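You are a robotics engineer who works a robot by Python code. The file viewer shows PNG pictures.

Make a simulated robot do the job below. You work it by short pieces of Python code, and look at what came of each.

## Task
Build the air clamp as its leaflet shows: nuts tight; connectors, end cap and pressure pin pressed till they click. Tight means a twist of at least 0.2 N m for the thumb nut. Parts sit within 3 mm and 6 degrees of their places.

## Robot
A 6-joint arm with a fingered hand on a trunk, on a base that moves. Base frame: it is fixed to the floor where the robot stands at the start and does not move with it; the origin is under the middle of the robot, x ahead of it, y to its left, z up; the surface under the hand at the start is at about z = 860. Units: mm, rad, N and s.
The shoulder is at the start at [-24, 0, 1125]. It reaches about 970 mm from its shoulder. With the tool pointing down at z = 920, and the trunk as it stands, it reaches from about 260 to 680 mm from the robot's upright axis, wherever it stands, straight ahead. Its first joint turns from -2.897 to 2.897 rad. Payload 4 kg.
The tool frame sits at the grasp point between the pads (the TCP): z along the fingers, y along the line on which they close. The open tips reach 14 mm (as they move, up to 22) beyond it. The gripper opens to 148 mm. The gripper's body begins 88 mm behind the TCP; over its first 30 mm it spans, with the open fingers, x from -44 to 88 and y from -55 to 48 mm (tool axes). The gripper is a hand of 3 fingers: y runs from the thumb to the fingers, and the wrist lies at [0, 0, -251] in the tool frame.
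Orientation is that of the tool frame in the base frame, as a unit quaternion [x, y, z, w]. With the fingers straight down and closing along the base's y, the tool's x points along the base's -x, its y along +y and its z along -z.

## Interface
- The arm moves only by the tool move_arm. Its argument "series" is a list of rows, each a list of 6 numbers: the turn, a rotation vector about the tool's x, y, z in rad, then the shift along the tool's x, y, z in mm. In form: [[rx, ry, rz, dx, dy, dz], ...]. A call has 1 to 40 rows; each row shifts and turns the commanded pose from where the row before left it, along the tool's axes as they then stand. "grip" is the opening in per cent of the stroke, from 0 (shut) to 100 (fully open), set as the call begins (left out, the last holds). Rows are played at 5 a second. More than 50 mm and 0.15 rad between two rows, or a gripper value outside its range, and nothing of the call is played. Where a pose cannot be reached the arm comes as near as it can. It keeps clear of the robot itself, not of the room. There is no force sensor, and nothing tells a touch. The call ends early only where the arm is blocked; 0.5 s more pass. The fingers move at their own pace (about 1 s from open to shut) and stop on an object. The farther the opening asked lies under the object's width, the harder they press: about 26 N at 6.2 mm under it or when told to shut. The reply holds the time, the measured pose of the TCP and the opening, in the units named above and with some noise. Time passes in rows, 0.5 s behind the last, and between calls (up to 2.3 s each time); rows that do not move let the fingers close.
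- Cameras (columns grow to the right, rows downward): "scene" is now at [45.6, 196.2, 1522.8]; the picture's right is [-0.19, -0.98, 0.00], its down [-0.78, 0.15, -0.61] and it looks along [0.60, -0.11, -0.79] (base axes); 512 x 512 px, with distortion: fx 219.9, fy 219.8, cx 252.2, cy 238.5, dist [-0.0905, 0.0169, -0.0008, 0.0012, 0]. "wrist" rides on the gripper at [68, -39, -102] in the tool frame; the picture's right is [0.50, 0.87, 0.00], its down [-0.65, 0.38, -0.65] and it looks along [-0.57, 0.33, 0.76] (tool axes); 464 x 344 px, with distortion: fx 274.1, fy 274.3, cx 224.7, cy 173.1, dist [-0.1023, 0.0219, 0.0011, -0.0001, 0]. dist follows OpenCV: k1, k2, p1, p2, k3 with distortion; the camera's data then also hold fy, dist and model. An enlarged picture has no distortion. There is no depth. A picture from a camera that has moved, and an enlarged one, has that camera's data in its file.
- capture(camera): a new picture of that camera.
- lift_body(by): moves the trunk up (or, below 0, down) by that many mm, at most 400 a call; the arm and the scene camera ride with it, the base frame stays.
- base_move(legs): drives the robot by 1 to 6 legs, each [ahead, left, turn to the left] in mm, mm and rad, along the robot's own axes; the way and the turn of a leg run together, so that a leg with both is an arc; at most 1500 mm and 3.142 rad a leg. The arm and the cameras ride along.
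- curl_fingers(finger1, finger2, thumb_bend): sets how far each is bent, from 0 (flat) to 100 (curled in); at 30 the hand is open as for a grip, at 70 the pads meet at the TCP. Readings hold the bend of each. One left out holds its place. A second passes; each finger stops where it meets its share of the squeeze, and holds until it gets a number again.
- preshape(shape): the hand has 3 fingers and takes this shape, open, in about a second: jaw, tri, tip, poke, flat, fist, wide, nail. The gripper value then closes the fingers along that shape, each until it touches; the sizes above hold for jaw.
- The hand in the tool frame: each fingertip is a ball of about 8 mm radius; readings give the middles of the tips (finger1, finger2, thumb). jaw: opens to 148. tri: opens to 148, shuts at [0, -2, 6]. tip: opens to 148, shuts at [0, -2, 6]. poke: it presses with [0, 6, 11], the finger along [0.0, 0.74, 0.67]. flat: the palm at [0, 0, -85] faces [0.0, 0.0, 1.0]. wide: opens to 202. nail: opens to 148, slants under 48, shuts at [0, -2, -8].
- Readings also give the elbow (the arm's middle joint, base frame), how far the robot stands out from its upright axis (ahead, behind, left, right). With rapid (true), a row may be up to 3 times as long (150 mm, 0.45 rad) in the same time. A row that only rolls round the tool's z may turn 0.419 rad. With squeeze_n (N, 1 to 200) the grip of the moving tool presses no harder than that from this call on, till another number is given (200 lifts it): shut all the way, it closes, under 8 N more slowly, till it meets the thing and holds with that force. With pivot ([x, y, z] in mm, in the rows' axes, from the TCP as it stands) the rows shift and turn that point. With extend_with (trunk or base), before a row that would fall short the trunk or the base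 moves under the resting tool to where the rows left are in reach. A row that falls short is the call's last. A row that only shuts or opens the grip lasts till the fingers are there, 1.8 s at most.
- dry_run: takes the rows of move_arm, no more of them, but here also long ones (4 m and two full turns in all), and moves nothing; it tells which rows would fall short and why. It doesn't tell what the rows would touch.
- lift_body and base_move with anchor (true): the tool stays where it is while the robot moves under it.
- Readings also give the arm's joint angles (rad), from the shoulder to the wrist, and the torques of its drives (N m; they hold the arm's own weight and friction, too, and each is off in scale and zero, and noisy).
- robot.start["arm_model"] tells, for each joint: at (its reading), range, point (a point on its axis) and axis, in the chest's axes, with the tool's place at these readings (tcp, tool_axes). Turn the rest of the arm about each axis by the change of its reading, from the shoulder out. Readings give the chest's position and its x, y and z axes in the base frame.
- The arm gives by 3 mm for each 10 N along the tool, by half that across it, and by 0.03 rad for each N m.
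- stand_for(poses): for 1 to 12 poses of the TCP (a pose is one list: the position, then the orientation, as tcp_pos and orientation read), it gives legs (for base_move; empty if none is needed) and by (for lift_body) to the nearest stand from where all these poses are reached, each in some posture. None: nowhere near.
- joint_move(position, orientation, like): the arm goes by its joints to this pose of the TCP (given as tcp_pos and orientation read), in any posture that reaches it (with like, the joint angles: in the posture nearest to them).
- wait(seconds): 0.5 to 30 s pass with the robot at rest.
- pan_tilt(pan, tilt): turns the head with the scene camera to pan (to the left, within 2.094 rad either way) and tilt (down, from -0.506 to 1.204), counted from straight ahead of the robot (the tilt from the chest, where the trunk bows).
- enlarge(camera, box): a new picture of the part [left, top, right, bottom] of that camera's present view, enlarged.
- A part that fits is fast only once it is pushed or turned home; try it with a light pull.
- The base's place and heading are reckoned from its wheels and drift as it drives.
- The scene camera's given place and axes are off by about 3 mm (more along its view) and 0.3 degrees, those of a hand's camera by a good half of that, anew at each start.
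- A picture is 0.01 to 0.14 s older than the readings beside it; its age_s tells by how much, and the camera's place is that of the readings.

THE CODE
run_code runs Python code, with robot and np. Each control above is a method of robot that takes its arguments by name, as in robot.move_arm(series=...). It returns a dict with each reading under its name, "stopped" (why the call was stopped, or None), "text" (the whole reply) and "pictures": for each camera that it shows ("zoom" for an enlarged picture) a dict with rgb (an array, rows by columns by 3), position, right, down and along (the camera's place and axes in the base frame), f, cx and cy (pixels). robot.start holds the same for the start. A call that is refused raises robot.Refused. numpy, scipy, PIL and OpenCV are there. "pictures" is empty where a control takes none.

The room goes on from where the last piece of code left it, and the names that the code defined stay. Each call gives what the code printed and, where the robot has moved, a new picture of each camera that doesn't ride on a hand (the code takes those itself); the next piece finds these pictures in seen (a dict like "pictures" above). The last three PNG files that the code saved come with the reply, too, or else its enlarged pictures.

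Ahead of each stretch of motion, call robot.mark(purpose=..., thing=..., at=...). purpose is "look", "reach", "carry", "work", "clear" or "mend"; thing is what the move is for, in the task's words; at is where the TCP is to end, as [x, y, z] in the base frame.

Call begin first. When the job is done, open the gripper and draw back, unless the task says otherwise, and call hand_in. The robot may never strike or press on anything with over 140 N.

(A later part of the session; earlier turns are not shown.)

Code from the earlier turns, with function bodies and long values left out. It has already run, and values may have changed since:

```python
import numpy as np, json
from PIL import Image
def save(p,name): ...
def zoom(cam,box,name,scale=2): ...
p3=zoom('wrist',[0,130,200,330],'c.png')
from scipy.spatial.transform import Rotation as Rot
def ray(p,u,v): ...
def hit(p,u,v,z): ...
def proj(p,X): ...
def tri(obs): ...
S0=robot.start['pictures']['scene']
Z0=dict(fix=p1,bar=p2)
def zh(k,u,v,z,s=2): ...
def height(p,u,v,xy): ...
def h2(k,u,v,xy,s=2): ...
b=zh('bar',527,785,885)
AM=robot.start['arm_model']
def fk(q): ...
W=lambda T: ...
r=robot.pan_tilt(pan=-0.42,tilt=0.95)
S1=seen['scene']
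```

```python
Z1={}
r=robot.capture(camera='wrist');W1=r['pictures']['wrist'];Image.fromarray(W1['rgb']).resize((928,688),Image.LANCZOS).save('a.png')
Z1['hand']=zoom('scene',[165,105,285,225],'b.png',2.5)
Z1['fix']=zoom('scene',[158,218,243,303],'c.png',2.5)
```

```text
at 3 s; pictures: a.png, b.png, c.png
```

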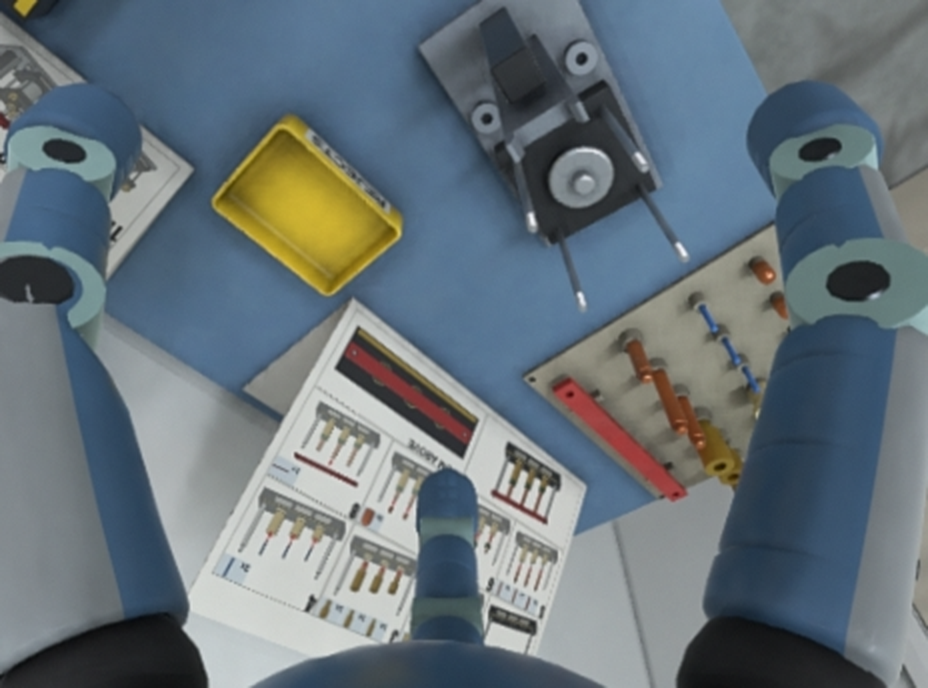

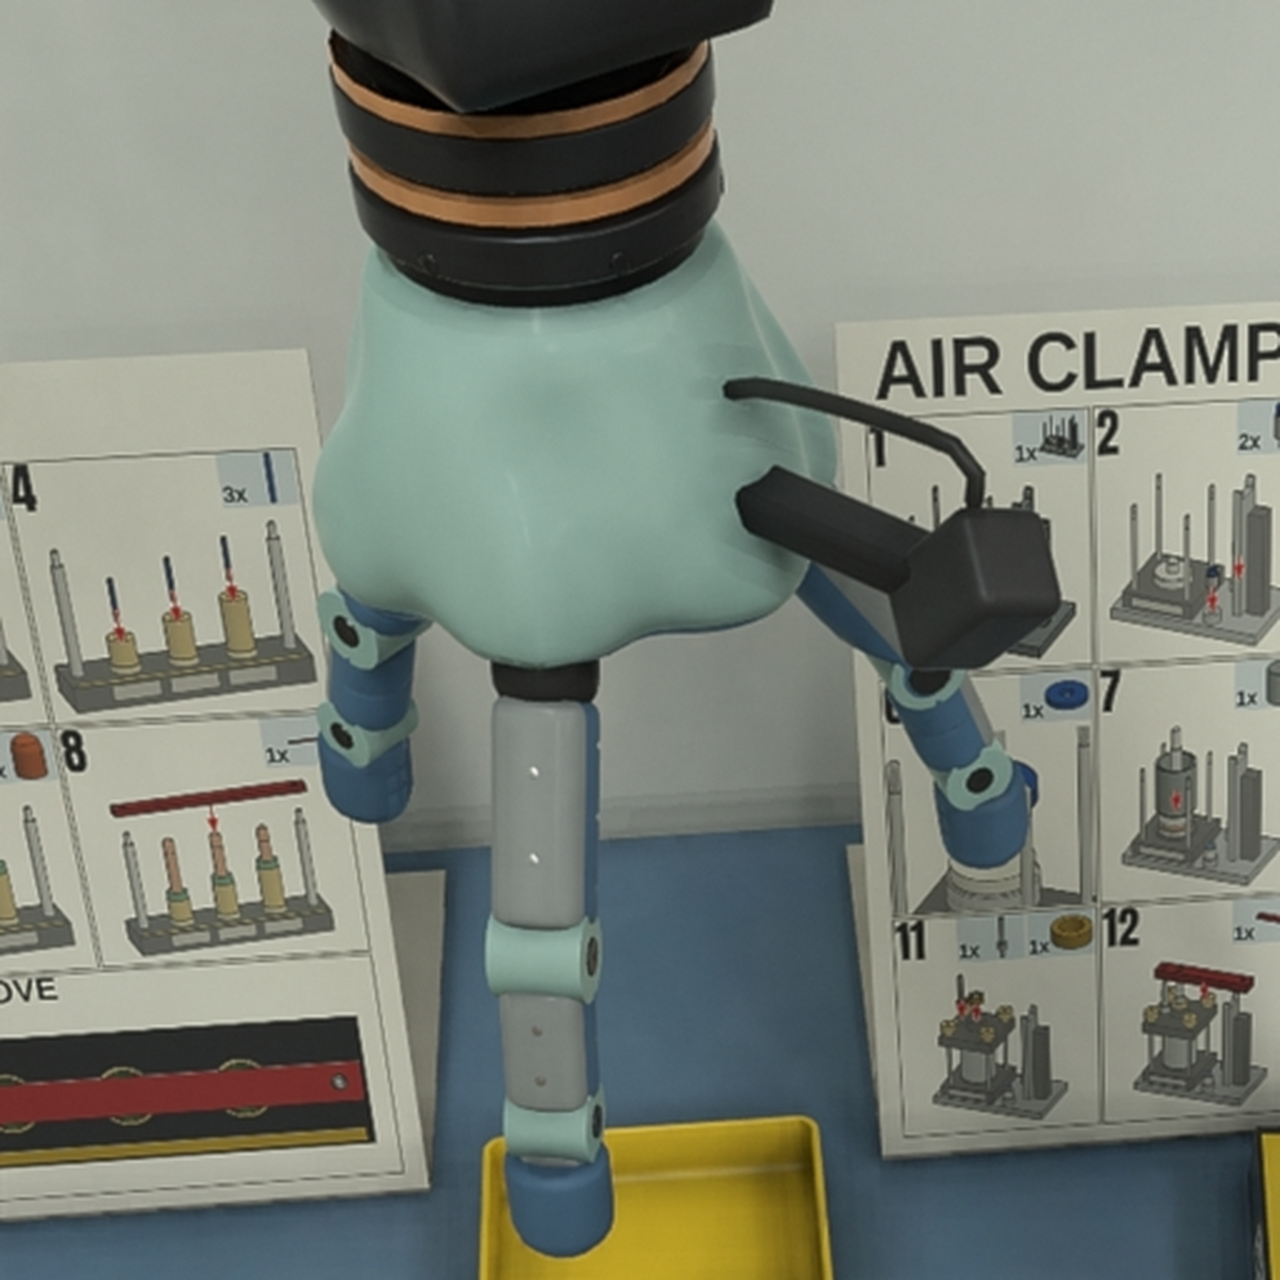

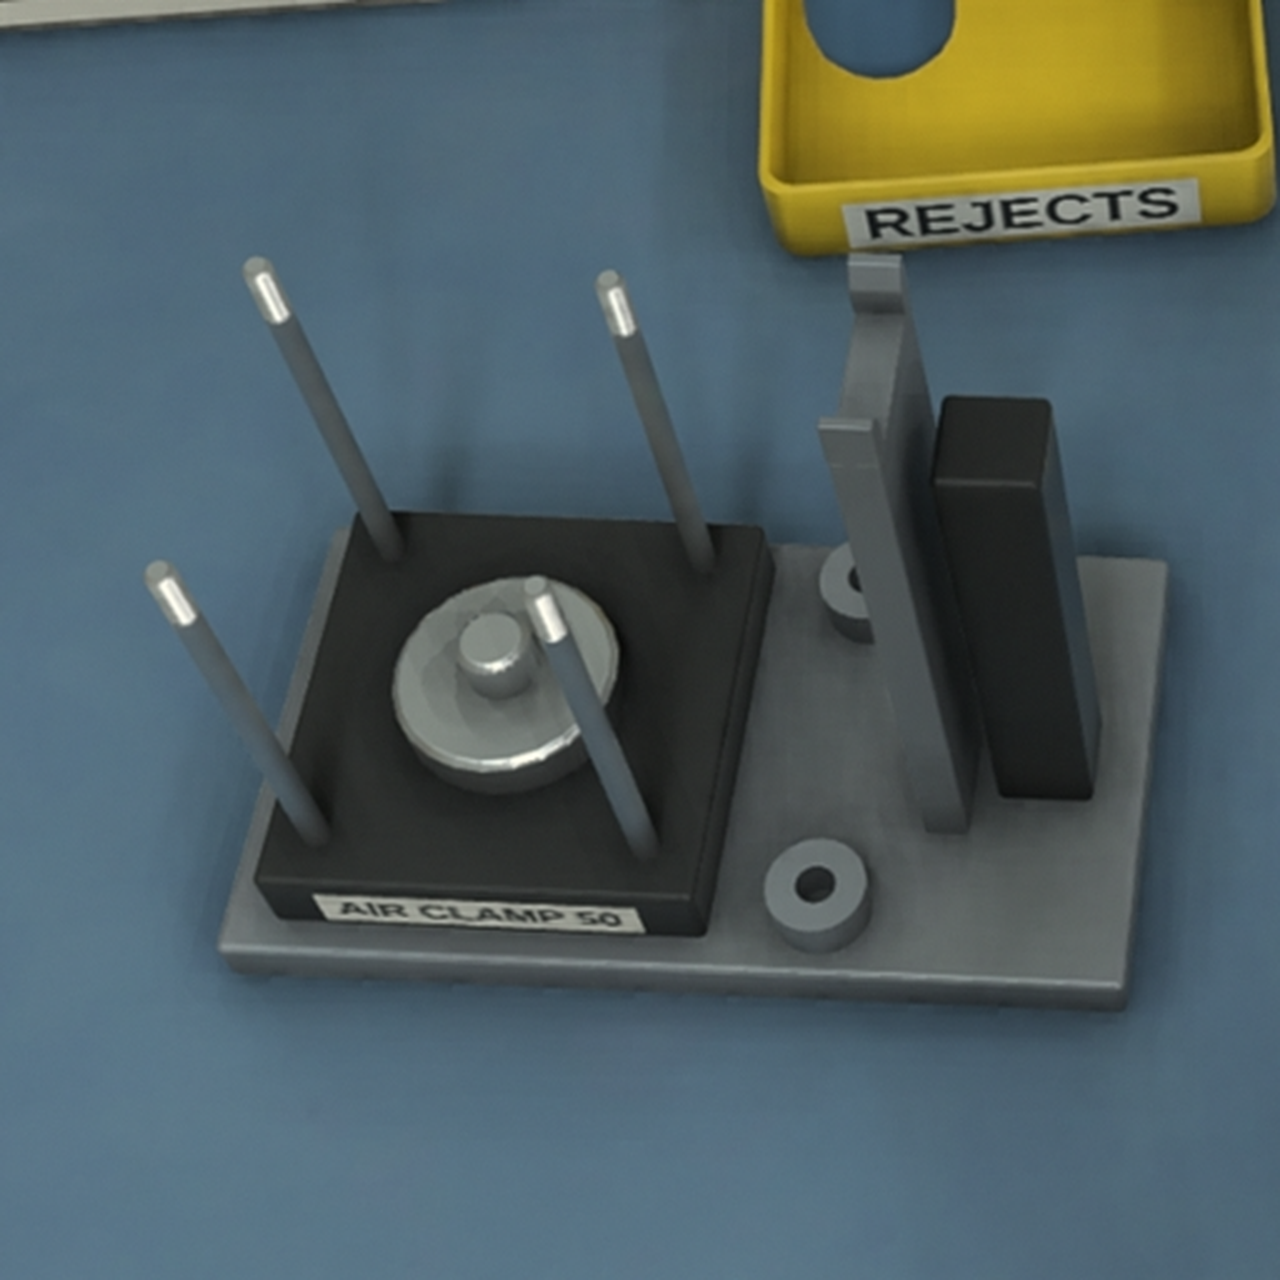

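```python
Z1['wfix']=zoom('wrist',[200,0,360,160],'a.png',3)
Z1['wfix2']=zoom('wrist',[225,5,315,72],'b.png',3)
Z1['tray']=zoom('scene',[310,190,395,275],'c.png',2.5)
print({k:v for k,v in Z1['wfix'].items() if k!='rgb'},Z1['wfix']['rgb'].shape)
```

```text
{'position': array([ 466.8,  201.6, 1297.5]), 'right': array([-0.76,  0.65, -0.  ]), 'down': array([0.49, 0.58, 0.65]), 'along': array([ 0.42,  0.5 , -0.76]), 'f': 554.3, 'cx': 111.6, 'cy': 374.4, 'age_s': 0.018} (348, 464, 3)
at 3 s; pictures: a.png, b.png, c.png
```

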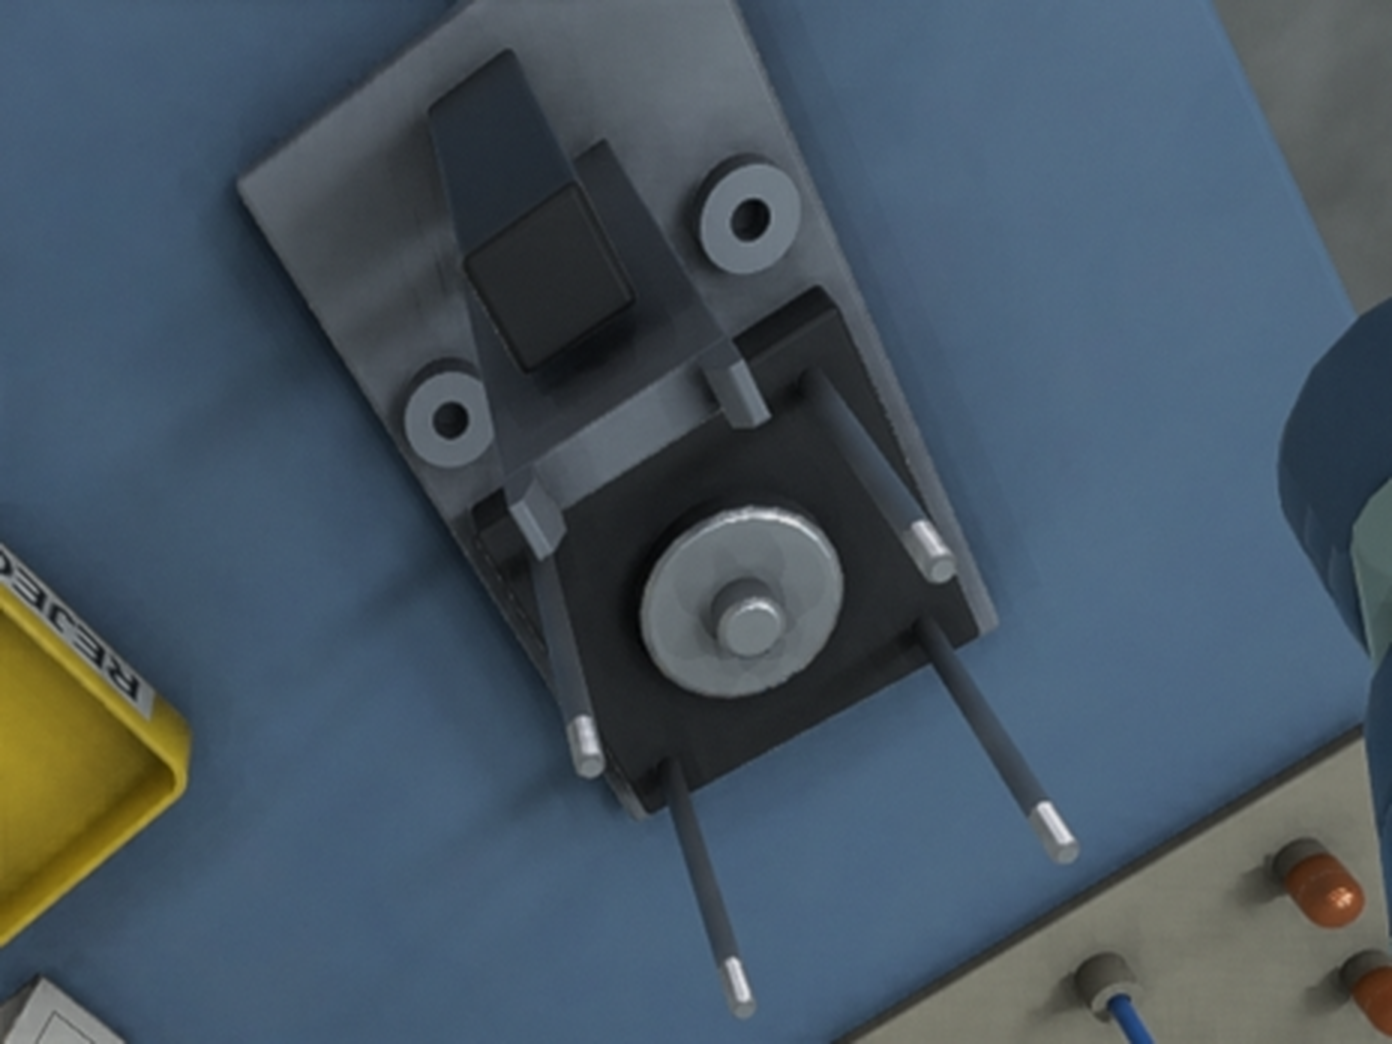

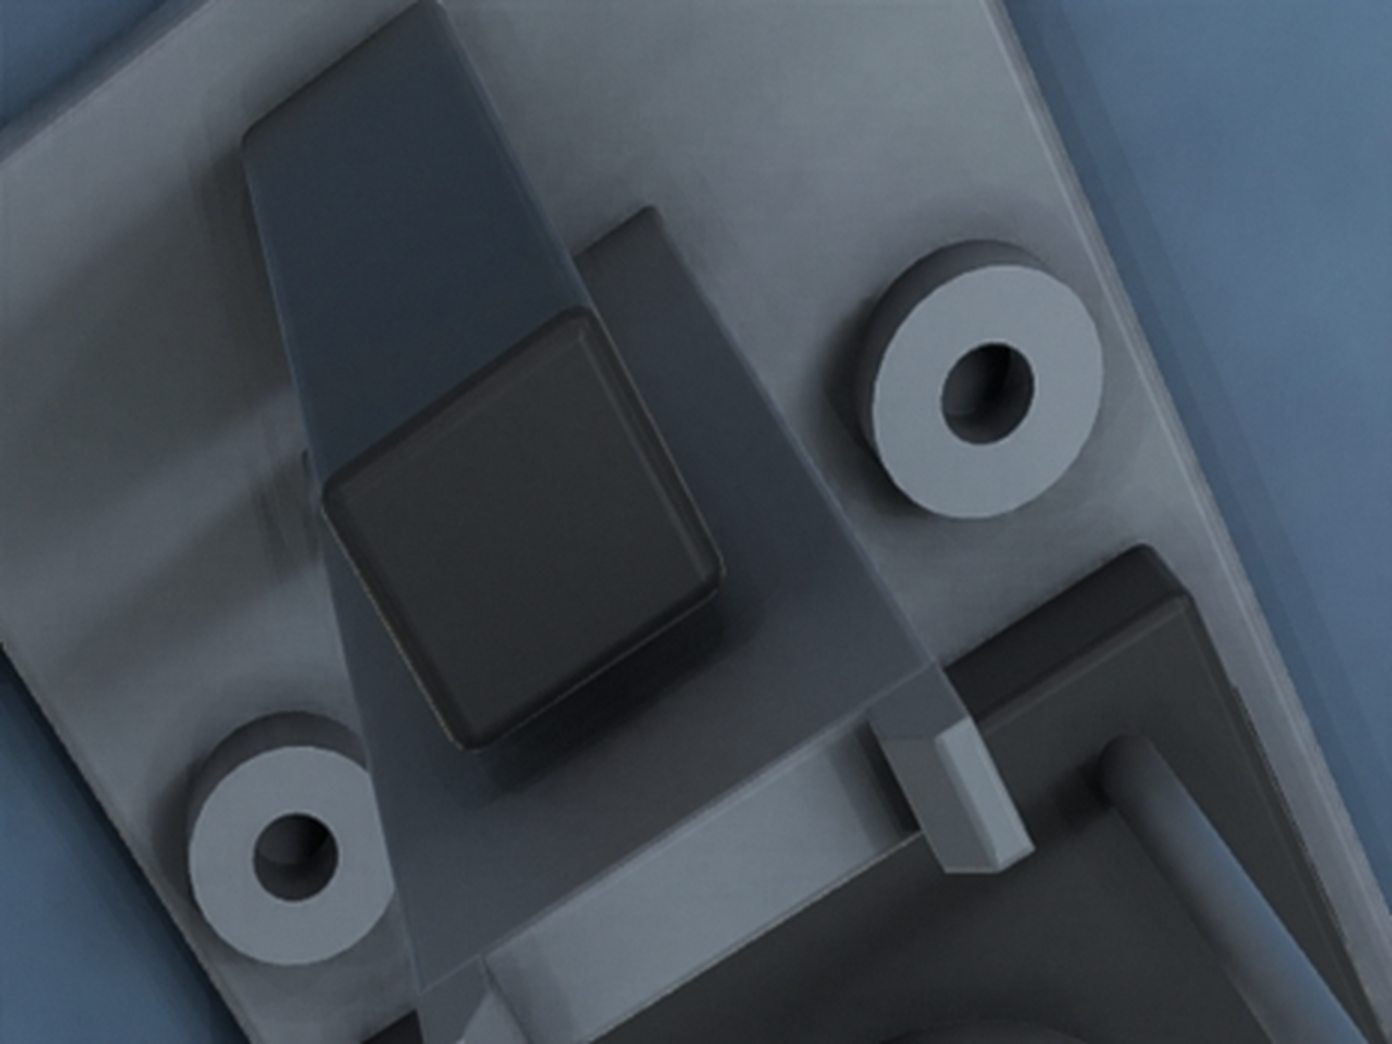

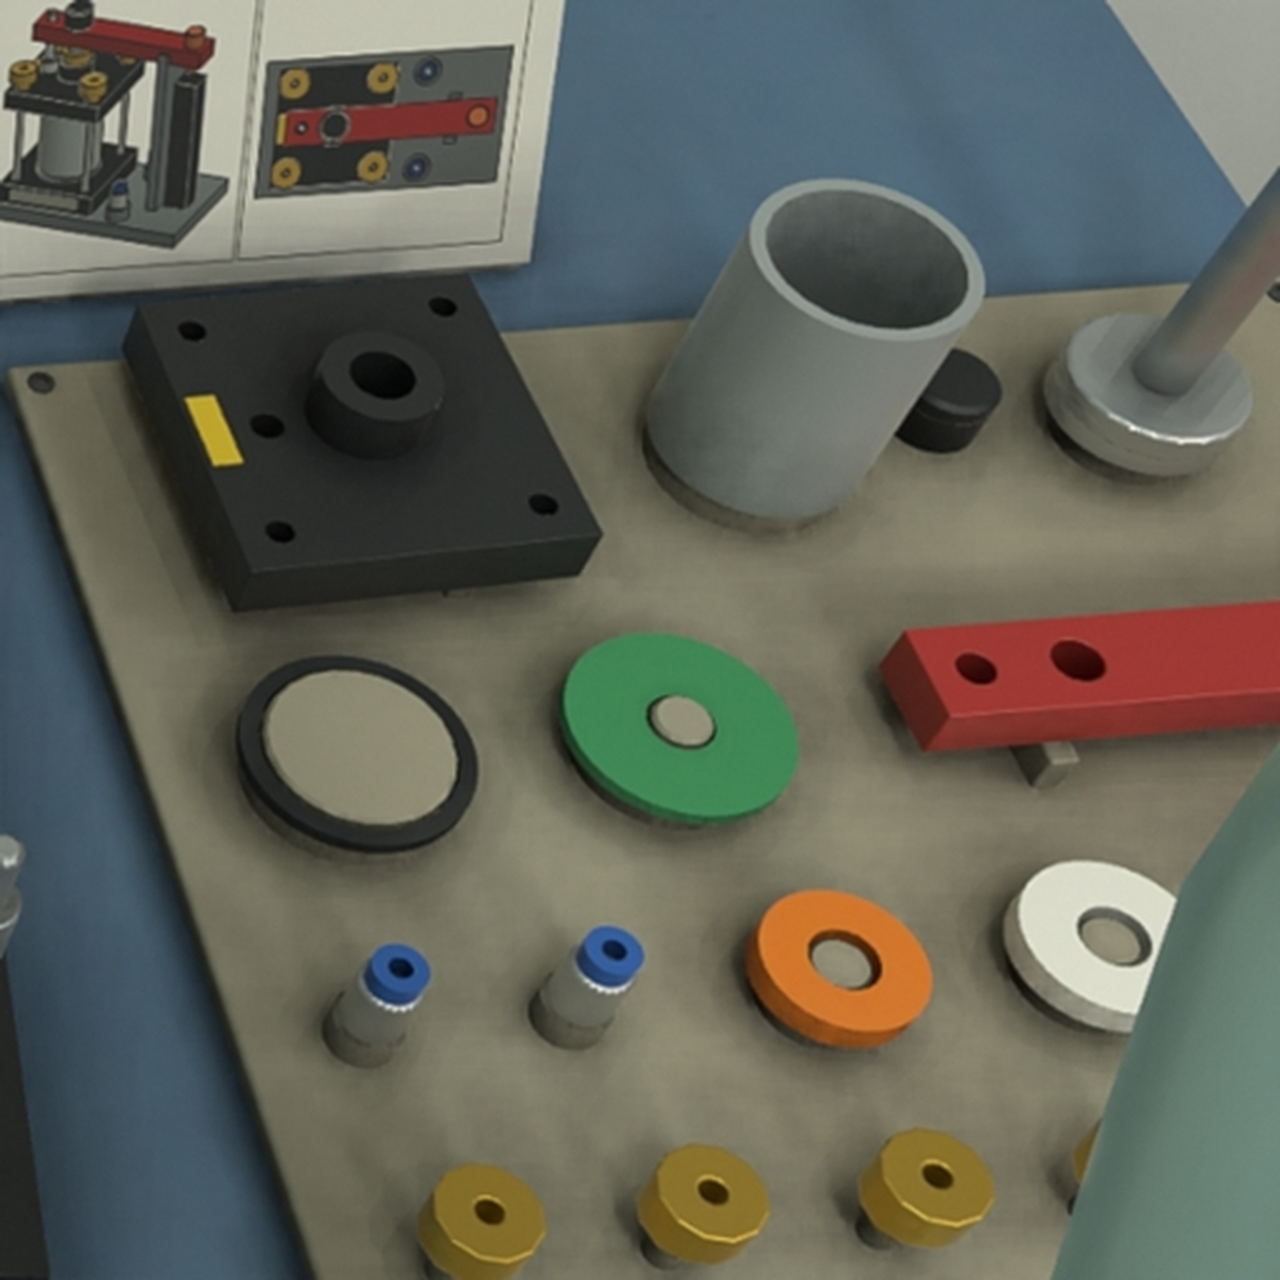

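```python
def ob(p,u,v,s): return (p,(u+.5)/s-.5,(v+.5)/s-.5)
A=lambda u,v:ob(Z1['fix'],u,v,2.5); B=lambda u,v:ob(Z1['wfix'],u,v,3); C=lambda u,v:ob(Z1['wfix2'],u,v,3)
pts=dict(FL=[A(161,571),B(1064,850)],FR=[A(537,587),B(939,567)],BL=[A(258,267),B(743,1006)],BR=[A(610,280),B(590,764)],
 spig=[A(493,646),B(750,626)],boss=[A(507,671),B(742,603)],s1=[A(816,884),C(987,393)],plFL=[A(220,946),B(997,623)],plBR=[A(1167,562),B(239,184)],
 prongF=[A(846,424),C(984,792)],anvFR=[A(1040,484),C(583,318)],anvBR=[A(1049,399),C(328,497)],anvFL=[A(936,483),C(716,572)],blkFR=[A(695,898),C(1184,597)],postFR=[A(967,831),C(652,207)],postsh=[A(878,466),C(935,658)])
F={}
for k,o in pts.items():
    X,e=tri(o);F[k]=X;print(k,X,np.round(e,2))
print('s2',hit(*C(296,857),F['s1'][2]))
c=(F['FL']+F['FR']+F['BL']+F['BR'])/4;print(c)
u=(F['FR']-F['FL']+F['BR']-F['BL'])/2;v=(F['BL']-F['FL']+F['BR']-F['FR'])/2;print(u,v,np.linalg.norm(u),np.linalg.norm(v))
u[2]=0;u/=np.linalg.norm(u);v=np.array([-u[1],u[0],0])
for k in F:print(k,(F[k]-c)@u,(F[k]-c)@v,F[k][2])
z=F['s1'][2]
print('hole d',np.linalg.norm(hit(*C(941,400),z)-hit(*C(1034,385),z)),'sock d',np.linalg.norm(hit(*C(873,405),z)-hit(*C(1102,372),z)))
z=F['boss'][2];print('boss d',np.linalg.norm(hit(*B(641,612),z)-hit(*B(844,585),z)))
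z=F['spig'][2];print('spig d',np.linalg.norm(hit(*B(717,628),z)-hit(*B(784,622),z)))
```

```text
FL [469.43 441.22 992.21] [2.74 2.74]
FR [461.13 369.62 989.7 ] [2.36 2.36]
BL [542.44 432.74 991.61] [3.26 3.26]
BR [535.04 361.29 988.46] [2.86 2.86]
spig [502.83 402.84 898.81] [2.62 2.62]
boss [502.28 401.95 888.04] [2.35 2.35]
s1 [454.24 334.27 866.74] [1.67 1.67]
plFL [454.33 467.64 858.15] [2.16 2.16]
plBR [543.6  254.38 846.2 ] [1.28 1.28]
prongF [ 471.4   306.21 1022.74] [2.22 2.22]
anvFR [477.09 273.18 988.39] [1.92 1.92]
anvBR [498.28 271.19 986.64] [1.78 1.78]
anvFL [479.19 293.5  988.16] [1.89 1.89]
blkFR [448.76 359.67 876.2 ] [2.47 2.47]
postFR [470.88 302.05 853.98] [1.33 1.33]
postsh [ 469.72  301.59 1009.97] [1.79 1.79]
s2 [535.48 326.6  866.74]
[502.01 401.22 990.49]
[ -7.85 -71.52  -2.83] [73.46 -8.4  -0.92] 72.00956036584958 73.94646380206015
FL -36.20563362586784 -36.75057397015158 992.205242885367
FR 35.86389591403734 -37.189433250711396 989.6954981491872
BL -35.74838941195212 36.750573970151585 991.6076494562585
BR 36.09012712378268 37.189433250711346 988.462183230572
spig -1.7005806518284663 0.6314163521317729 898.8125345379514
boss -0.7519501893947237 0.1856779943472261 888.0440844601969
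s1 71.75908203234148 -40.18646363465626 866.7422447114694
plFL -60.82531498057378 -54.63781898170008 858.154945786933
plBR 141.4226370705646 57.3574400416751 846.2049280078481
prongF 97.78443736926796 -20.06666985918341 1022.7373586987053
anvFR 129.99066970746907 -10.808816927481129 988.393103087242
anvBR 129.65473478390288 10.473272871726826 986.6368653147333
anvFL 109.56848988328952 -10.937833610480496 988.1637779158876
blkFR 47.109089869447004 -48.4014439861023 876.2027226129007
postFR 101.97069777493516 -20.12676064979883 853.9771662740347
postsh 102.55432376544401 -21.238816870165635 1009.9746190054125
hole d 9.250896384126042 sock d 22.773336759382236
boss d 51.254990858304005
spig d 16.677254001866288
at 3 s; pictures: none, as the robot has not moved
```

```python
lib=r'''
import numpy as np, cv2, pickle
from PIL import Image, ImageDraw
from scipy.spatial.transform import Rotation as Rot, Slerp
from scipy.interpolate import CubicSpline, PchipInterpolator
from scipy.optimize import least_squares
rad=np.radians
def Rz(a): return Rot.from_rotvec([0,0,a]).as_matrix()
R_DOWN=np.diag([-1.,1,-1])   # camera azimuth 210 deg
def ori(cam_az,tilt=0,tilt_az=None):
    R=Rz(rad(cam_az-210))@R_DOWN
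    if tilt:
        a=rad(cam_az if tilt_az is None else tilt_az)
        R=Rot.from_rotvec(rad(tilt)*np.array([-np.sin(a),np.cos(a),0])).as_matrix()@R
    return R
def rows_from(poses,p0,R0):
    rows=[];p,R=np.array(p0,float),R0
    for pn,Rn in poses:
        rows.append([*Rot.from_matrix(R.T@Rn).as_rotvec(),*(R.T@(pn-p))]);p,R=pn,Rn
    return [[float(x) for x in r] for r in rows]
def plan(p0,R0,wps,v=45.,w=0.14,acc=14.,vend=None,blend=40.):
    # wps: list of (p,R); corners rounded; speed eases in and out. v mm per row
    P=[np.array(p0,float)]+[np.array(a,float) for a,b in wps];Rs=[R0]+[b for a,b in wps]
    k=v/w
    L=[max(np.linalg.norm(P[i+1]-P[i]),k*Rot.from_matrix(Rs[i].T@Rs[i+1]).magnitude(),1e-6) for i in range(len(wps))]
    s=np.r_[0,np.cumsum(L)];sl=Slerp(s,Rot.from_matrix(Rs));P=np.array(P)
    def pos(t):
        for i in range(1,len(s)-1):
            b=min(blend,L[i-1]/2,L[i]/2)
            if abs(t-s[i])<b:
                a0=P[i]+(P[i-1]-P[i])*b/L[i-1];a1=P[i]+(P[i+1]-P[i])*b/L[i];x=(t-s[i]+b)/(2*b)
                return (1-x)**2*a0+2*x*(1-x)*P[i]+x*x*a1
        return np.array([np.interp(t,s,P[:,j]) for j in range(3)])
    n=1
    while True:
        st=np.array([min(v,acc*(i+1),(acc if vend is None else vend)*(n-i)) for i in range(n)])
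        if st.sum()>=s[-1]-1e-9:break
        n+=1
    ts=np.minimum(np.cumsum(st)*s[-1]/st.sum(),s[-1])
    return [(pos(t),sl(t).as_matrix()) for t in ts]
'''
open('lib.py','w').write(lib);exec(lib)
CAM_P=np.array([68,-39,-102.])
def pose_of(r): return np.array(r['tcp_pos'],float),Rot.from_quat(r['orientation']).as_matrix()
caps=[robot.capture(camera='wrist') for i in range(6)]
print(caps[0].keys())
for c_ in caps: 
    p=c_['pictures']['wrist'];print(p['position'],np.array(p['along'])*1000,np.array(p['right'])*1000,p['age_s'])
p=robot.capture(camera='wrist')['pictures']['wrist']
w0=Image.open('c.png')
np.set_printoptions(precision=4)
p0,R0=pose_of(robot.start)
print(p3['position'],p3['right'],p3['down'],p3['along'])
print(R0.T@(p3['position']-p0),R0.T@p3['right'],R0.T@p3['down'],R0.T@p3['along'])
p1_,R1=pose_of(r) if 'tcp_pos' in r else (np.array([517.1,260.6,1195.6]),Rot.from_quat([-0.169,0.986,0,0]).as_matrix())
print(R1.T@(p['position']-p1_),R1.T@p['right'],R1.T@p['down'],R1.T@p['along'])
np.set_printoptions(precision=2)
```

```text
dict_keys(['stopped', 'text', 'taken', 'pictures'])
[ 466.8  201.6 1297.5] [ 425.   498.  -755.9] [-761.1  648.6   -0.6] 0.018
[ 466.8  201.6 1297.5] [ 425.   498.  -755.9] [-761.1  648.6   -0.6] 0.018
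[ 466.8  201.6 1297.5] [ 425.   498.  -755.9] [-761.1  648.6   -0.6] 0.018
[ 466.8  201.6 1297.5] [ 425.   498.  -755.9] [-761.1  648.6   -0.6] 0.018
[ 466.8  201.6 1297.5] [ 425.   498.  -755.9] [-761.1  648.6   -0.6] 0.018
[ 466.8  201.6 1297.5] [ 425.   498.  -755.9] [-761.1  648.6   -0.6] 0.018
[ 345.2   46.4 1297.4] [-0.5002  0.8659 -0.0015] [0.6548 0.3795 0.6536] [ 0.5665  0.3259 -0.7568]
[  68.2211  -39.5365 -102.1   ] [0.5019 0.8649 0.0015] [-0.654   0.3808 -0.6536] [-0.5658  0.327   0.7568]
[  67.0769  -38.8817 -101.9   ] [0.5017 0.865  0.0006] [-0.6537  0.3795 -0.6547] [-0.5666  0.328   0.7559]
at 3 s; pictures: none, as the robot has not moved
```

```python
CAM0=dict(position=np.array([67.8,-39.2,-102.]),right=np.array([0.5018,0.865,0.001]),down=np.array([-0.6539,0.3801,-0.6541]),along=np.array([-0.5662,0.3275,0.7564]))
def tcam(p):
    q=dict(p);q.update(CAM0);return q
def hitplane(p,u,v,n,d):
    o,r_=ray(p,u,v);return o+r_*(d-o@n)/(r_@n)
AZ=dict(f1=30,f2=150,th=-90)
def fing(p,u,v,f,off):
    a=rad(AZ[f]);e=np.array([np.cos(a),np.sin(a),0]);n=np.array([-np.sin(a),np.cos(a),0])
    s=np.sign(np.array(p['position'])@n)
    X=hitplane(p,u,v,n,s*off);return np.array([X@e,X[2]])
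Wt=tcam(W1)
for off in (7,8,9,10):
    print(off,[fing(Wt,(u+.5)/2-.5,(v+.5)/2-.5,f,off) for f,u,v in [('th',65,150),('f1',820,149),('th',35,280),('f1',858,280)]])
# scene camera into the tool frame
def totool(p,pp,RR):
    q=dict(p);q['position']=RR.T@(p['position']-pp)
    for k in('right','down','along'):q[k]=RR.T@p[k]
    return q
Ht=totool(Z1['hand'],np.array([517.2,260.6,1195.5]),R1)
print(Ht['position'],Ht['f'])
for f,u,v in [('th',930,680),('th',980,781),('f2',346,630),('f2',342,736)]:
    print(f,fing(Ht,(u+.5)/2.5-.5,(v+.5)/2.5-.5,f,9))
d=Ht['along']@(np.array([50,30,-40])-Ht['position']);print('mm/px at knuckle',d/Ht['f']/2.5,'knuckle w',(601-487)*d/Ht['f']/2.5,'prox w',(598-492)*d/Ht['f']/2.5)
d=Ht['along']@(np.array([71,41,6])-Ht['position']);print('tip w',(612-508)*d/Ht['f']/2.5)
d=Ht['along']@(np.array([0,0,-105])-Ht['position']);print('palm w',(838-314)*d/Ht['f']/2.5)
im=Image.fromarray(Z1['hand']['rgb']).resize((1280,1280),Image.LANCZOS);dr=ImageDraw.Draw(im)
def dot(dr,p,X,s,col='red',r=4):
    for q in np.atleast_2d(proj(p,X)):
        x,y=(q+.5)*s-.5;dr.ellipse([x-r,y-r,x+r,y+r],fill=col)
dot(dr,Ht,[[70.5,41.1,5.9],[-71.4,41,5.8],[0,-81.4,6.2],[68,-39,-102]],2.5)
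for z,col in((-88,'yellow'),(-105,'blue'),(-136,'white')):
    dot(dr,Ht,[[48*np.cos(a),48*np.sin(a),z] for a in rad(np.arange(0,360,10))],2.5,col,2)
im.save('a.png')
```

```text
7 [array([ 80.15, -13.5 ]), array([ 78.94, -10.77]), array([ 67.86, -44.22]), array([ 67.4 , -43.44])]
8 [array([ 79.48, -14.95]), array([ 78.28, -12.27]), array([ 67.39, -45.17]), array([ 66.94, -44.41])]
9 [array([ 78.8 , -16.41]), array([ 77.63, -13.77]), array([ 66.92, -46.12]), array([ 66.47, -45.37])]
10 [array([ 78.13, -17.87]), array([ 76.97, -15.27]), array([ 66.45, -47.07]), array([ 66.01, -46.33])]
[ 374.95   94.14 -324.9 ] 890.1
th [ 67.54 -34.11]
th [79.71 -4.06]
f2 [ 66.57 -37.33]
f2 [77.4  -5.31]
mm/px at knuckle 0.18865750892963426 knuckle w 21.506956017978304 prox w 19.997695946541235
tip w 20.72261142922143
palm w 94.36443256263344
at 3 s; pictures: a.png
```

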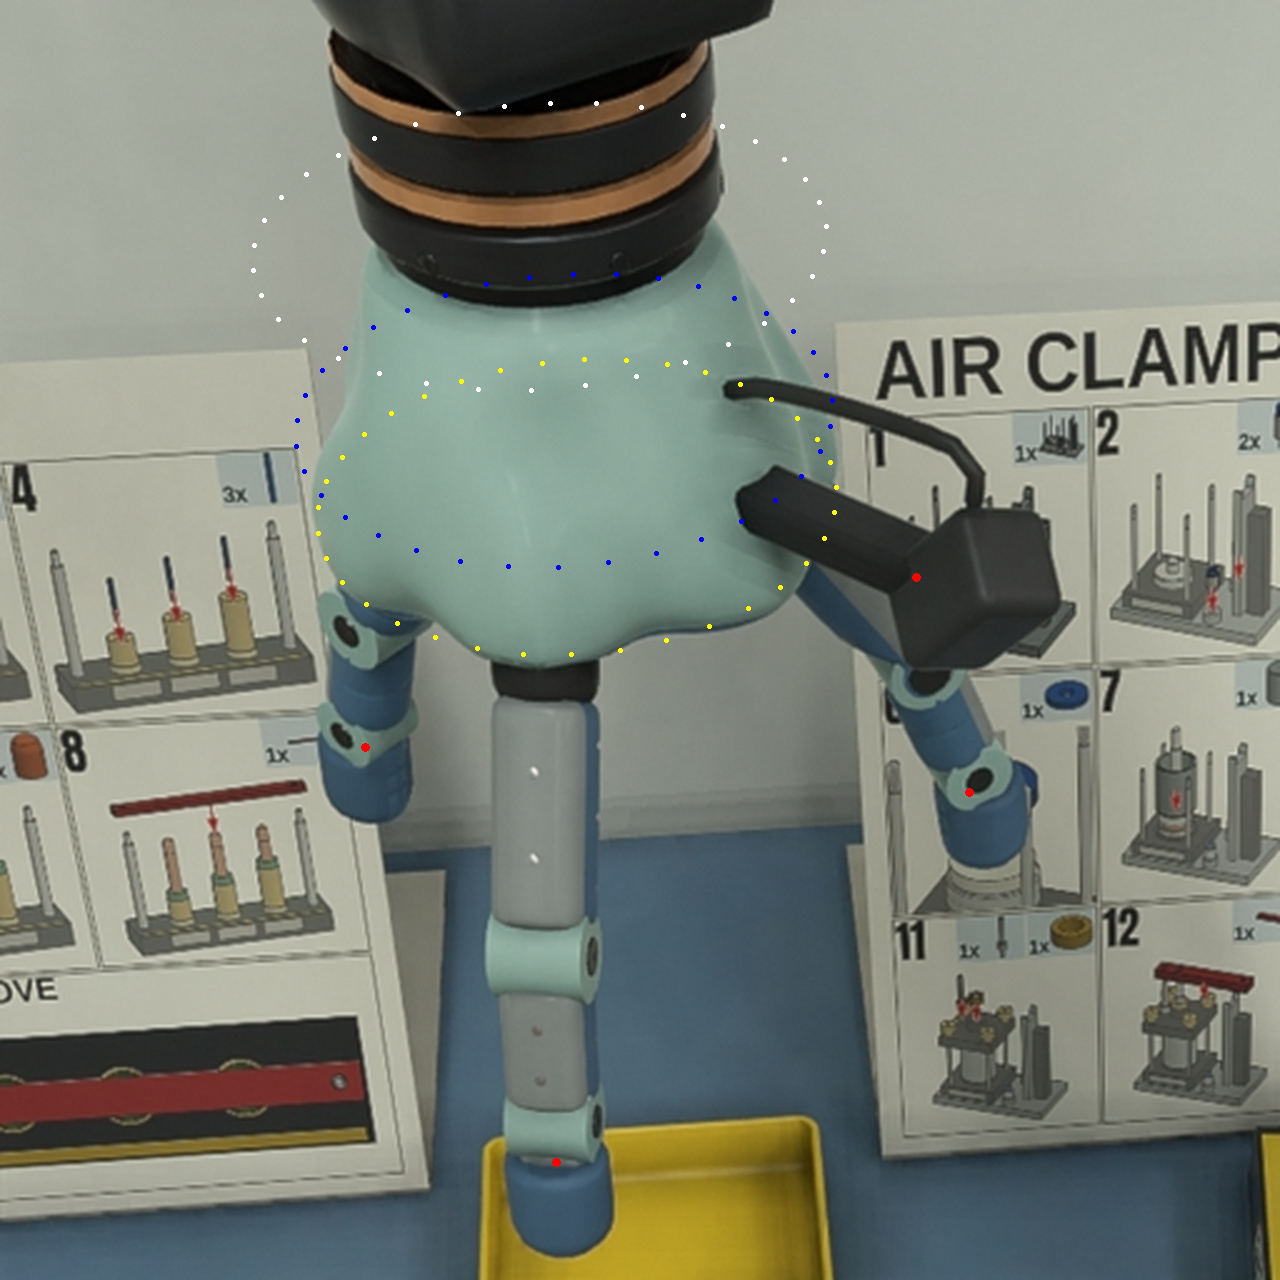

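```python
lib2=r'''
class ST: pass
def show(r):
    p,R=pose_of(r)
    e=p-st.p; er=Rot.from_matrix(R@st.R.T).as_rotvec()
    print('t',r['time'],'tcp',p,'err',e,'rot err deg',np.degrees(er),'w',r['width'],'stopped',r['stopped'])
    print('  tips',r['fingertips'],'q',r['joint angles'],'tau',r['joint torques'])
def play(poses,grip=None,quiet=False,**kw):
    rows=rows_from(poses,st.p,st.R)
    for i in range(0,len(rows),40):
        a=dict(series=rows[i:i+40],**kw)
        if grip is not None and i==0:a['grip']=grip
        r=robot.move_arm(**a)
        st.p,st.R=poses[min(i+39,len(poses)-1)];st.p=np.array(st.p,float);st.r=r
        st.log.append((r['time'],st.p.copy(),st.R.copy(),{k:v for k,v in r.items() if k not in('pictures','text')}))
        if r['stopped']: print(r['text']);break
    if not quiet: show(r)
    return r
def go(wps,grip=None,v=45.,w=0.14,acc=14.,vend=None,blend=40.,**kw):
    return play(plan(st.p,st.R,wps,v,w,acc,vend,blend),grip,**kw)
def dry(wps,**kw):
    rows=rows_from(plan(st.p,st.R,wps,**kw),st.p,st.R)
    print(len(rows),robot.dry_run(series=rows[:40])['text'])
def grip(g,n=1,**kw):
    return play([(st.p,st.R)]*n,g,**kw)
def mark(purpose,thing,at): robot.mark(purpose=purpose,thing=thing,at=[float(round(x,1)) for x in at])
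def snap(name,cam='wrist',box=None,file=None,s=3):
    if box is None: p=robot.capture(camera=cam)['pictures'][cam]
    else: p=robot.enlarge(camera=cam,box=[float(b) for b in box])['pictures']['zoom']
    p=dict(p);p['cam']=cam;p['s']=s;p['cmd']=(st.p.copy(),st.R.copy());p['stop']=len(st.log);PIC[name]=p
    if file:
        im=Image.fromarray(p['rgb']);im.resize((int(im.width*s),int(im.height*s)),Image.LANCZOS).save(file)
    return p
def O(name,u,v):
    p=PIC[name];return (p,(u+.5)/p['s']-.5,(v+.5)/p['s']-.5)
'''
open('lib2.py','w').write(lib2);exec(lib2)
st=ST();st.log=[];PIC={}
st.p=np.array([517.2,260.6,1195.5]);st.R=ori(210+np.degrees(0.339))
print(Rot.from_matrix(st.R).as_quat())
Rg=ori(195,20)
g=np.array([492,-92,895.])
pre=g-Rg[:,2]*110
wps=[([480,-60,1110],Rot.from_matrix(Rg).as_matrix()),(pre,Rg)]
dry(wps+[(g,Rg)])
```

```text
[-0.17  0.99  0.    0.  ]
15 would fall short: row 8, 9, 10, 11 (row 8: the arm would meet the robot's body; short by 38.0 mm and 0.087 rad; another posture of the arm reaches the last pose; with extend_with the robot looks for a place from which the rows are in reach)
fingertips at the last pose, as now bent (base frame): [[439.0, -34.0, 875.0], [569.0, -72.0, 917.0], [476.0, -171.0, 875.0]]
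at 3 s; pictures: scene
```

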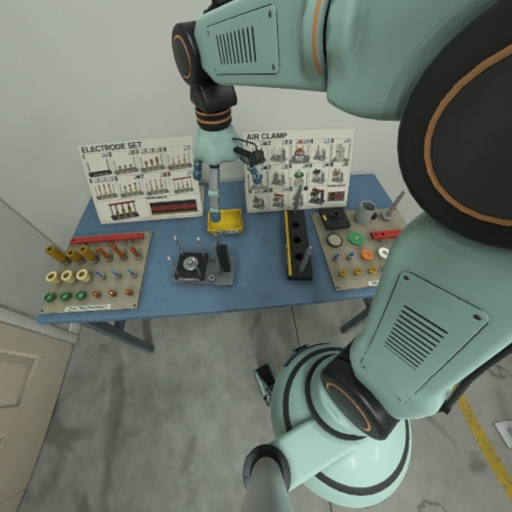

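```python
CH_P=np.array([104.6,23.1,1128.9]);CH_R=np.array([[0.934,0.3318,-0.1322],[-0.3348,0.9423,0.0],[0.1246,0.0443,0.9912]]).T
def fkw(q,chp=None,chR=None):
    T=fk(q);chp=CH_P if chp is None else chp;chR=CH_R if chR is None else chR
    return chp+chR@T[:3,3],chR@T[:3,:3]
def ik(p,R,q0):
    idx=[0,1,3,4,5,6]
    def f(x):
        q=np.zeros(7);q[idx]=x;pp,RR=fkw(q);return np.r_[pp-p,200*Rot.from_matrix(RR@R.T).as_rotvec()]
    s=least_squares(f,np.array(q0)[idx]);q=np.zeros(7);q[idx]=s.x;return q,np.linalg.norm(s.fun)
QN=np.array([-0.215,0.04,0.0,1.63,-0.03,1.34,-1.351])
print(fkw(QN)[0])
def ikpath(wps,q=None,**kw):
    q=QN if q is None else q
    for i,(p,R) in enumerate(plan(st.p,st.R,wps,**kw)):
        q,e=ik(p,R,q);print(i+1,p,q,round(e,1))
ikpath(wps+[(g,Rg)])
for az in (230,260,290,330,0):
    Rg=ori(az,20);pre=g-Rg[:,2]*110
    print(az);dry([([540,-40,1110],Rg),(pre,Rg),(g,Rg)])
```

```text
[ 517.07  260.19 1195.41]
1 [ 515.66  247.33 1191.96] [-0.19  0.01  0.    1.68 -0.03  1.31 -1.35] 0.0
2 [ 512.58  220.8  1184.89] [-0.13 -0.05  0.    1.77 -0.02  1.25 -1.36] 0.0
3 [ 507.96  180.99 1174.27] [-0.03 -0.12  0.    1.89  0.01  1.16 -1.39] 0.0
4 [ 503.01  138.35 1162.9 ] [ 0.09 -0.19  0.    2.    0.04  1.07 -1.45] 0.0
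5 [ 498.07   95.7  1151.52] [ 0.23 -0.24  0.    2.1   0.1   0.99 -1.54] 0.0
6 [ 493.12   53.06 1140.15] [ 0.39 -0.28  0.    2.18  0.18  0.92 -1.65] 0.0
7 [ 488.17   10.41 1128.78] [ 0.56 -0.29  0.    2.24  0.28  0.86 -1.8 ] 0.0
8 [ 483.15  -31.76 1116.9 ] [ 0.72 -0.28  0.    2.29  0.39  0.81 -1.97] 0.0
9 [ 476.57  -63.   1093.29] [ 0.84 -0.23  0.    2.34  0.5   0.75 -2.13] 0.0
10 [ 468.01  -80.56 1055.02] [ 0.9  -0.16  0.    2.41  0.6   0.65 -2.31] 0.0
11 [ 460.83  -94.41 1014.19] [ 0.94 -0.06  0.    2.46  0.75  0.55 -2.52] 0.0
12 [465.16 -98.89 972.88] [ 0.93  0.06  0.    2.49  0.95  0.45 -2.74] 0.0
13 [478.31 -95.67 933.95] [ 0.88  0.19  0.    2.48  1.22  0.37 -2.99] 0.0
14 [487.44 -93.22 907.98] [ 0.85  0.28  0.    2.47  1.44  0.34 -3.19] 0.0
15 [492. -92. 895.] [ 0.84  0.32  0.    2.46  1.56  0.33 -3.3 ] 0.0
230
16 would fall short: row 12, 13, 14, 15 (row 12: joint 6 at its end (1 is at the shoulder); short by 20.0 mm and 0.0 rad; another posture of the arm reaches the last pose; with extend_with the robot looks for a place from which the rows are in reach)
fingertips at the last pose, as now bent (base frame): [[415.0, -75.0, 875.0], [544.0, -32.0, 917.0], [524.0, -166.0, 875.0]]
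260
16 would fall short: row 9, 10, 11, 12, 13, 15 (row 9: joint 6 at its end (1 is at the shoulder); short by 27.0 mm and 0.035 rad; another posture of the arm reaches the last pose; with extend_with the robot looks for a place from which the rows are in reach)
fingertips at the last pose, as now bent (base frame): [[417.0, -116.0, 875.0], [506.0, -14.0, 917.0], [556.0, -141.0, 875.0]]
290
16 would fall short: row 8, 9, 10, 11, 12, 13 (row 8: joint 6 at its end (1 is at the shoulder); short by 34.0 mm and 0.122 rad; another posture of the arm reaches the last pose; with extend_with the robot looks for a place from which the rows are in reach)
fingertips at the last pose, as now bent (base frame): [[439.0, -151.0, 875.0], [466.0, -18.0, 917.0], [572.0, -102.0, 875.0]]
330
21 would fall short: row 9, 10, 11, 12, 13, 14, 15, 16, 17, 19 (row 9: joint 6 at its end (1 is at the shoulder); short by 4.0 mm and 0.017 rad; another posture of the arm reaches the last pose; with extend_with the robot looks for a place from which the rows are in reach)
fingertips at the last pose, as now bent (base frame): [[489.0, -173.0, 875.0], [424.0, -53.0, 917.0], [560.0, -50.0, 875.0]]
0
24 would fall short: row 10, 11, 12, 13, 14, 15, 16, 17, 18, 19, 20 (row 10: joint 6 at its end (1 is at the shoulder); short by 10.0 mm and 0.07 rad; another posture of the arm reaches the last pose; with extend_with the robot looks for a place from which the rows are in reach)
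fingertips at the last pose, as now bent (base frame): [[529.0, -164.0, 875.0], [414.0, -93.0, 917.0], [529.0, -22.0, 875.0]]
at 3 s; pictures: scene
```

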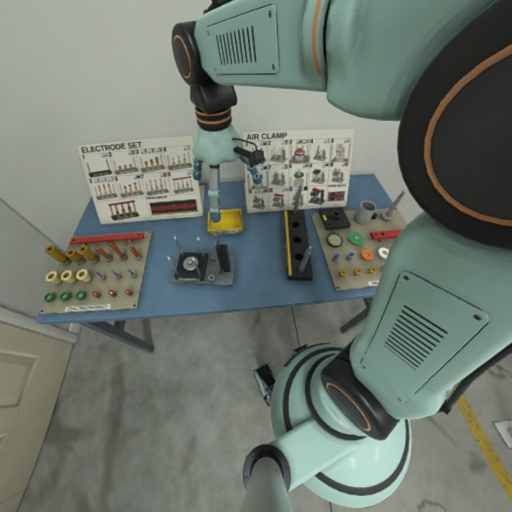

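```python
Rg=ori(100,20);g=np.array([494,-143,895.]);pre=g-Rg[:,2]*100
wps=[([520,-50,1100],ori(125,15)),(pre,Rg)]
ikpath(wps+[(g,Rg)])
dry(wps+[(g,Rg)])
for az,t in((185,20),(190,22),(200,22)):
  for z in (890,940,1000):
    print(az,z,ik(np.array([454,334,z]),ori(az,t),[-0.5,0.2,0,2,0,1,0]))
for az,t in((-15,20),(-22,22)):
  for z in (890,940,1000):
    print(az,z,ik(np.array([535,326,z]),ori(az,t),[-0.2,0.2,0,1.5,0,1,2.7]))
```

```text
1 [ 517.27  253.32 1193.26] [-0.2   0.03  0.    1.65 -0.03  1.33 -1.32] 0.0
2 [ 517.4   238.75 1188.78] [-0.17  0.    0.    1.69 -0.04  1.3  -1.26] 0.0
3 [ 517.59  216.91 1182.07] [-0.13 -0.03  0.    1.76 -0.05  1.25 -1.17] 0.0
4 [ 517.8   193.5  1174.87] [-0.09 -0.06  0.    1.82 -0.06  1.21 -1.07] 0.0
5 [ 518.02  170.09 1167.67] [-0.04 -0.09  0.    1.87 -0.07  1.16 -0.98] 0.0
6 [ 518.23  146.68 1160.47] [ 0.01 -0.11  0.    1.92 -0.08  1.12 -0.88] 0.0
7 [ 518.44  123.28 1153.28] [ 0.06 -0.13  0.    1.97 -0.09  1.08 -0.79] 0.0
8 [ 518.65   99.87 1146.08] [ 0.12 -0.15  0.    2.01 -0.1   1.04 -0.7 ] 0.0
9 [ 518.86   76.46 1138.88] [ 0.17 -0.16  0.    2.04 -0.11  1.01 -0.61] 0.0
10 [ 519.07   53.05 1131.69] [ 0.23 -0.16  0.    2.07 -0.12  0.97 -0.51] 0.0
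11 [ 519.28   29.65 1124.49] [ 0.28 -0.16  0.    2.09 -0.14  0.93 -0.42] 0.0
12 [ 519.49    6.24 1117.29] [ 0.34 -0.15  0.    2.11 -0.15  0.9  -0.32] 0.0
13 [ 519.7   -17.17 1110.09] [ 0.39 -0.14  0.    2.13 -0.16  0.87 -0.23] 0.0
14 [ 519.22  -40.24 1101.02] [ 0.44 -0.12  0.    2.14 -0.18  0.83 -0.13] 0.0
15 [ 513.81  -60.9  1078.68] [ 0.48 -0.09  0.    2.19 -0.23  0.77  0.02] 0.0
16 [ 504.13  -79.47 1044.84] [ 0.5  -0.03  0.    2.25 -0.32  0.68  0.22] 0.0
17 [ 494.48  -97.84 1010.15] [ 0.52  0.04  0.    2.29 -0.43  0.6   0.44] 0.0
18 [ 490.01 -114.78  972.46] [ 0.54  0.14  0.    2.32 -0.55  0.51  0.63] 0.0
19 [ 491.54 -129.02  934.  ] [ 0.58  0.24  0.    2.33 -0.68  0.4   0.75] 0.0
20 [ 493.18 -138.34  908.  ] [ 0.6   0.32  0.    2.32 -0.8   0.34  0.86] 0.0
21 [ 494. -143.  895.] [ 0.61  0.36  0.    2.32 -0.88  0.31  0.93] 0.0
21 every row is in reach
fingertips at the last pose, as now bent (base frame): [[559.0, -95.0, 875.0], [509.0, -222.0, 917.0], [419.0, -120.0, 875.0]]
185 890 (array([-0.56,  0.4 ,  0.  ,  2.26, -1.22,  0.34,  0.91]), np.float64(8.555480571355594e-13))
185 940 (array([-0.57,  0.27,  0.  ,  2.25, -0.91,  0.41,  0.59]), np.float64(1.391927788797096e-13))
185 1000 (array([-0.58,  0.13,  0.  ,  2.21, -0.67,  0.54,  0.33]), np.float64(9.168021563359057e-13))
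190 890 (array([-0.56,  0.39,  0.  ,  2.3 , -1.44,  0.32,  1.05]), np.float64(1.7522804564183548e-13))
190 940 (array([-0.57,  0.26,  0.  ,  2.29, -1.06,  0.37,  0.65]), np.float64(4.265616971151552e-13))
190 1000 (array([-0.58,  0.12,  0.  ,  2.25, -0.75,  0.49,  0.32]), np.float64(3.2850700239067194e-13))
200 890 (array([-0.52,  0.37,  0.  ,  2.33, -1.65,  0.25,  1.05]), np.float64(3.668260326479224e-13))
200 940 (array([-0.53,  0.24,  0.  ,  2.32, -1.1 ,  0.28,  0.5 ]), np.float64(1.3021551798955125e-11))
200 1000 (array([-0.54,  0.09,  0.  ,  2.28, -0.7 ,  0.4 ,  0.08]), np.float64(1.3408776304177312e-13))
-15 890 (array([-0.17,  0.67,  0.  ,  1.6 ,  0.26,  1.  ,  2.7 ]), np.float64(6.247865910561327e-13))
-15 940 (array([-0.17,  0.59,  0.  ,  1.59,  0.25,  1.09,  2.73]), np.float64(1.4882501957410366e-13))
-15 1000 (array([-0.17,  0.5 ,  0.  ,  1.56,  0.23,  1.22,  2.76]), np.float64(1.7434945284069266e-13))
-22 890 (array([-0.14,  0.67,  0.  ,  1.61,  0.32,  1.  ,  2.75]), np.float64(1.1730965666760417e-12))
-22 940 (array([-0.15,  0.59,  0.  ,  1.61,  0.31,  1.09,  2.79]), np.float64(2.1040542581940135e-13))
-22 1000 (array([-0.15,  0.5 ,  0.  ,  1.57,  0.29,  1.21,  2.83]), np.float64(5.32348576616517e-13))
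at 3 s; pictures: scene
```

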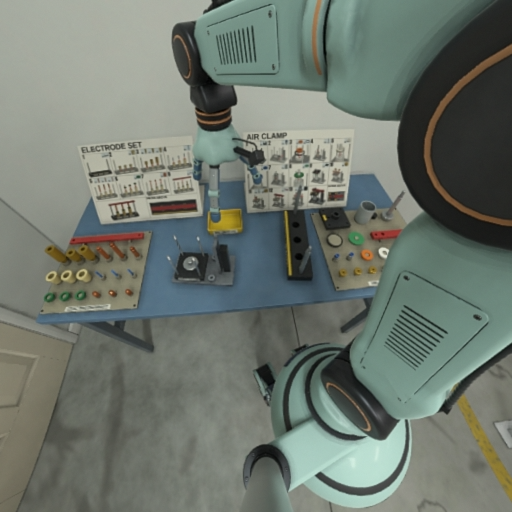

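```python
mark('reach','connector',g)
go([([518,-60,1090],ori(122,15))],grip=27,w=0.145)
snap('t1',file='a.png')
print(st.r['text'])
```

```text
t 6.7 tcp [ 519.7  -62.3 1091.6] err [ 1.7 -2.3  1.6] rot err deg [-0.08  0.2   0.26] w 39.6 stopped None
  tips [[23.9, 14.0, 6.0], [-24.1, 13.6, 5.7], [0.4, -28.1, 5.9]] q [0.496, -0.089, 0.0, 2.149, -0.19, 0.806, -0.065] tau [0.07, -11.38, -0.33, -5.8, -0.29, 0.08, -0.16]
time: 6.7
tcp_pos: [519.7, -62.3, 1091.6]
orientation: [0.687, 0.715, -0.033, 0.126]
width: 39.6
shape: jaw
bend: [59.0, 59.0, 59.0]
fingertips: [[23.9, 14.0, 6.0], [-24.1, 13.6, 5.7], [0.4, -28.1, 5.9]]
joint angles: [0.496, -0.089, 0.0, 2.149, -0.19, 0.806, -0.065]
joint torques: [0.07, -11.38, -0.33, -5.8, -0.29, 0.08, -0.16]
elbow: [181.9, 48.2, 1499.1]
joints allow a turn about the tool's z of: [2.967, -2.967]
trunk travel left (down, up): [-275.0, 42.0]
robot x, y, heading: [154.4, 40.3, 0.34]
stands out: [362.0, 278.0, 354.0, 275.0]
chest position: [104.5, 23.2, 1128.9]
chest axes: [[0.934, 0.3318, -0.1322], [-0.3348, 0.9423, -0.0001], [0.1245, 0.0443, 0.9912]]
head pan, tilt: [-0.419, 0.948]
at 7 s; pictures: scene, a.png
```

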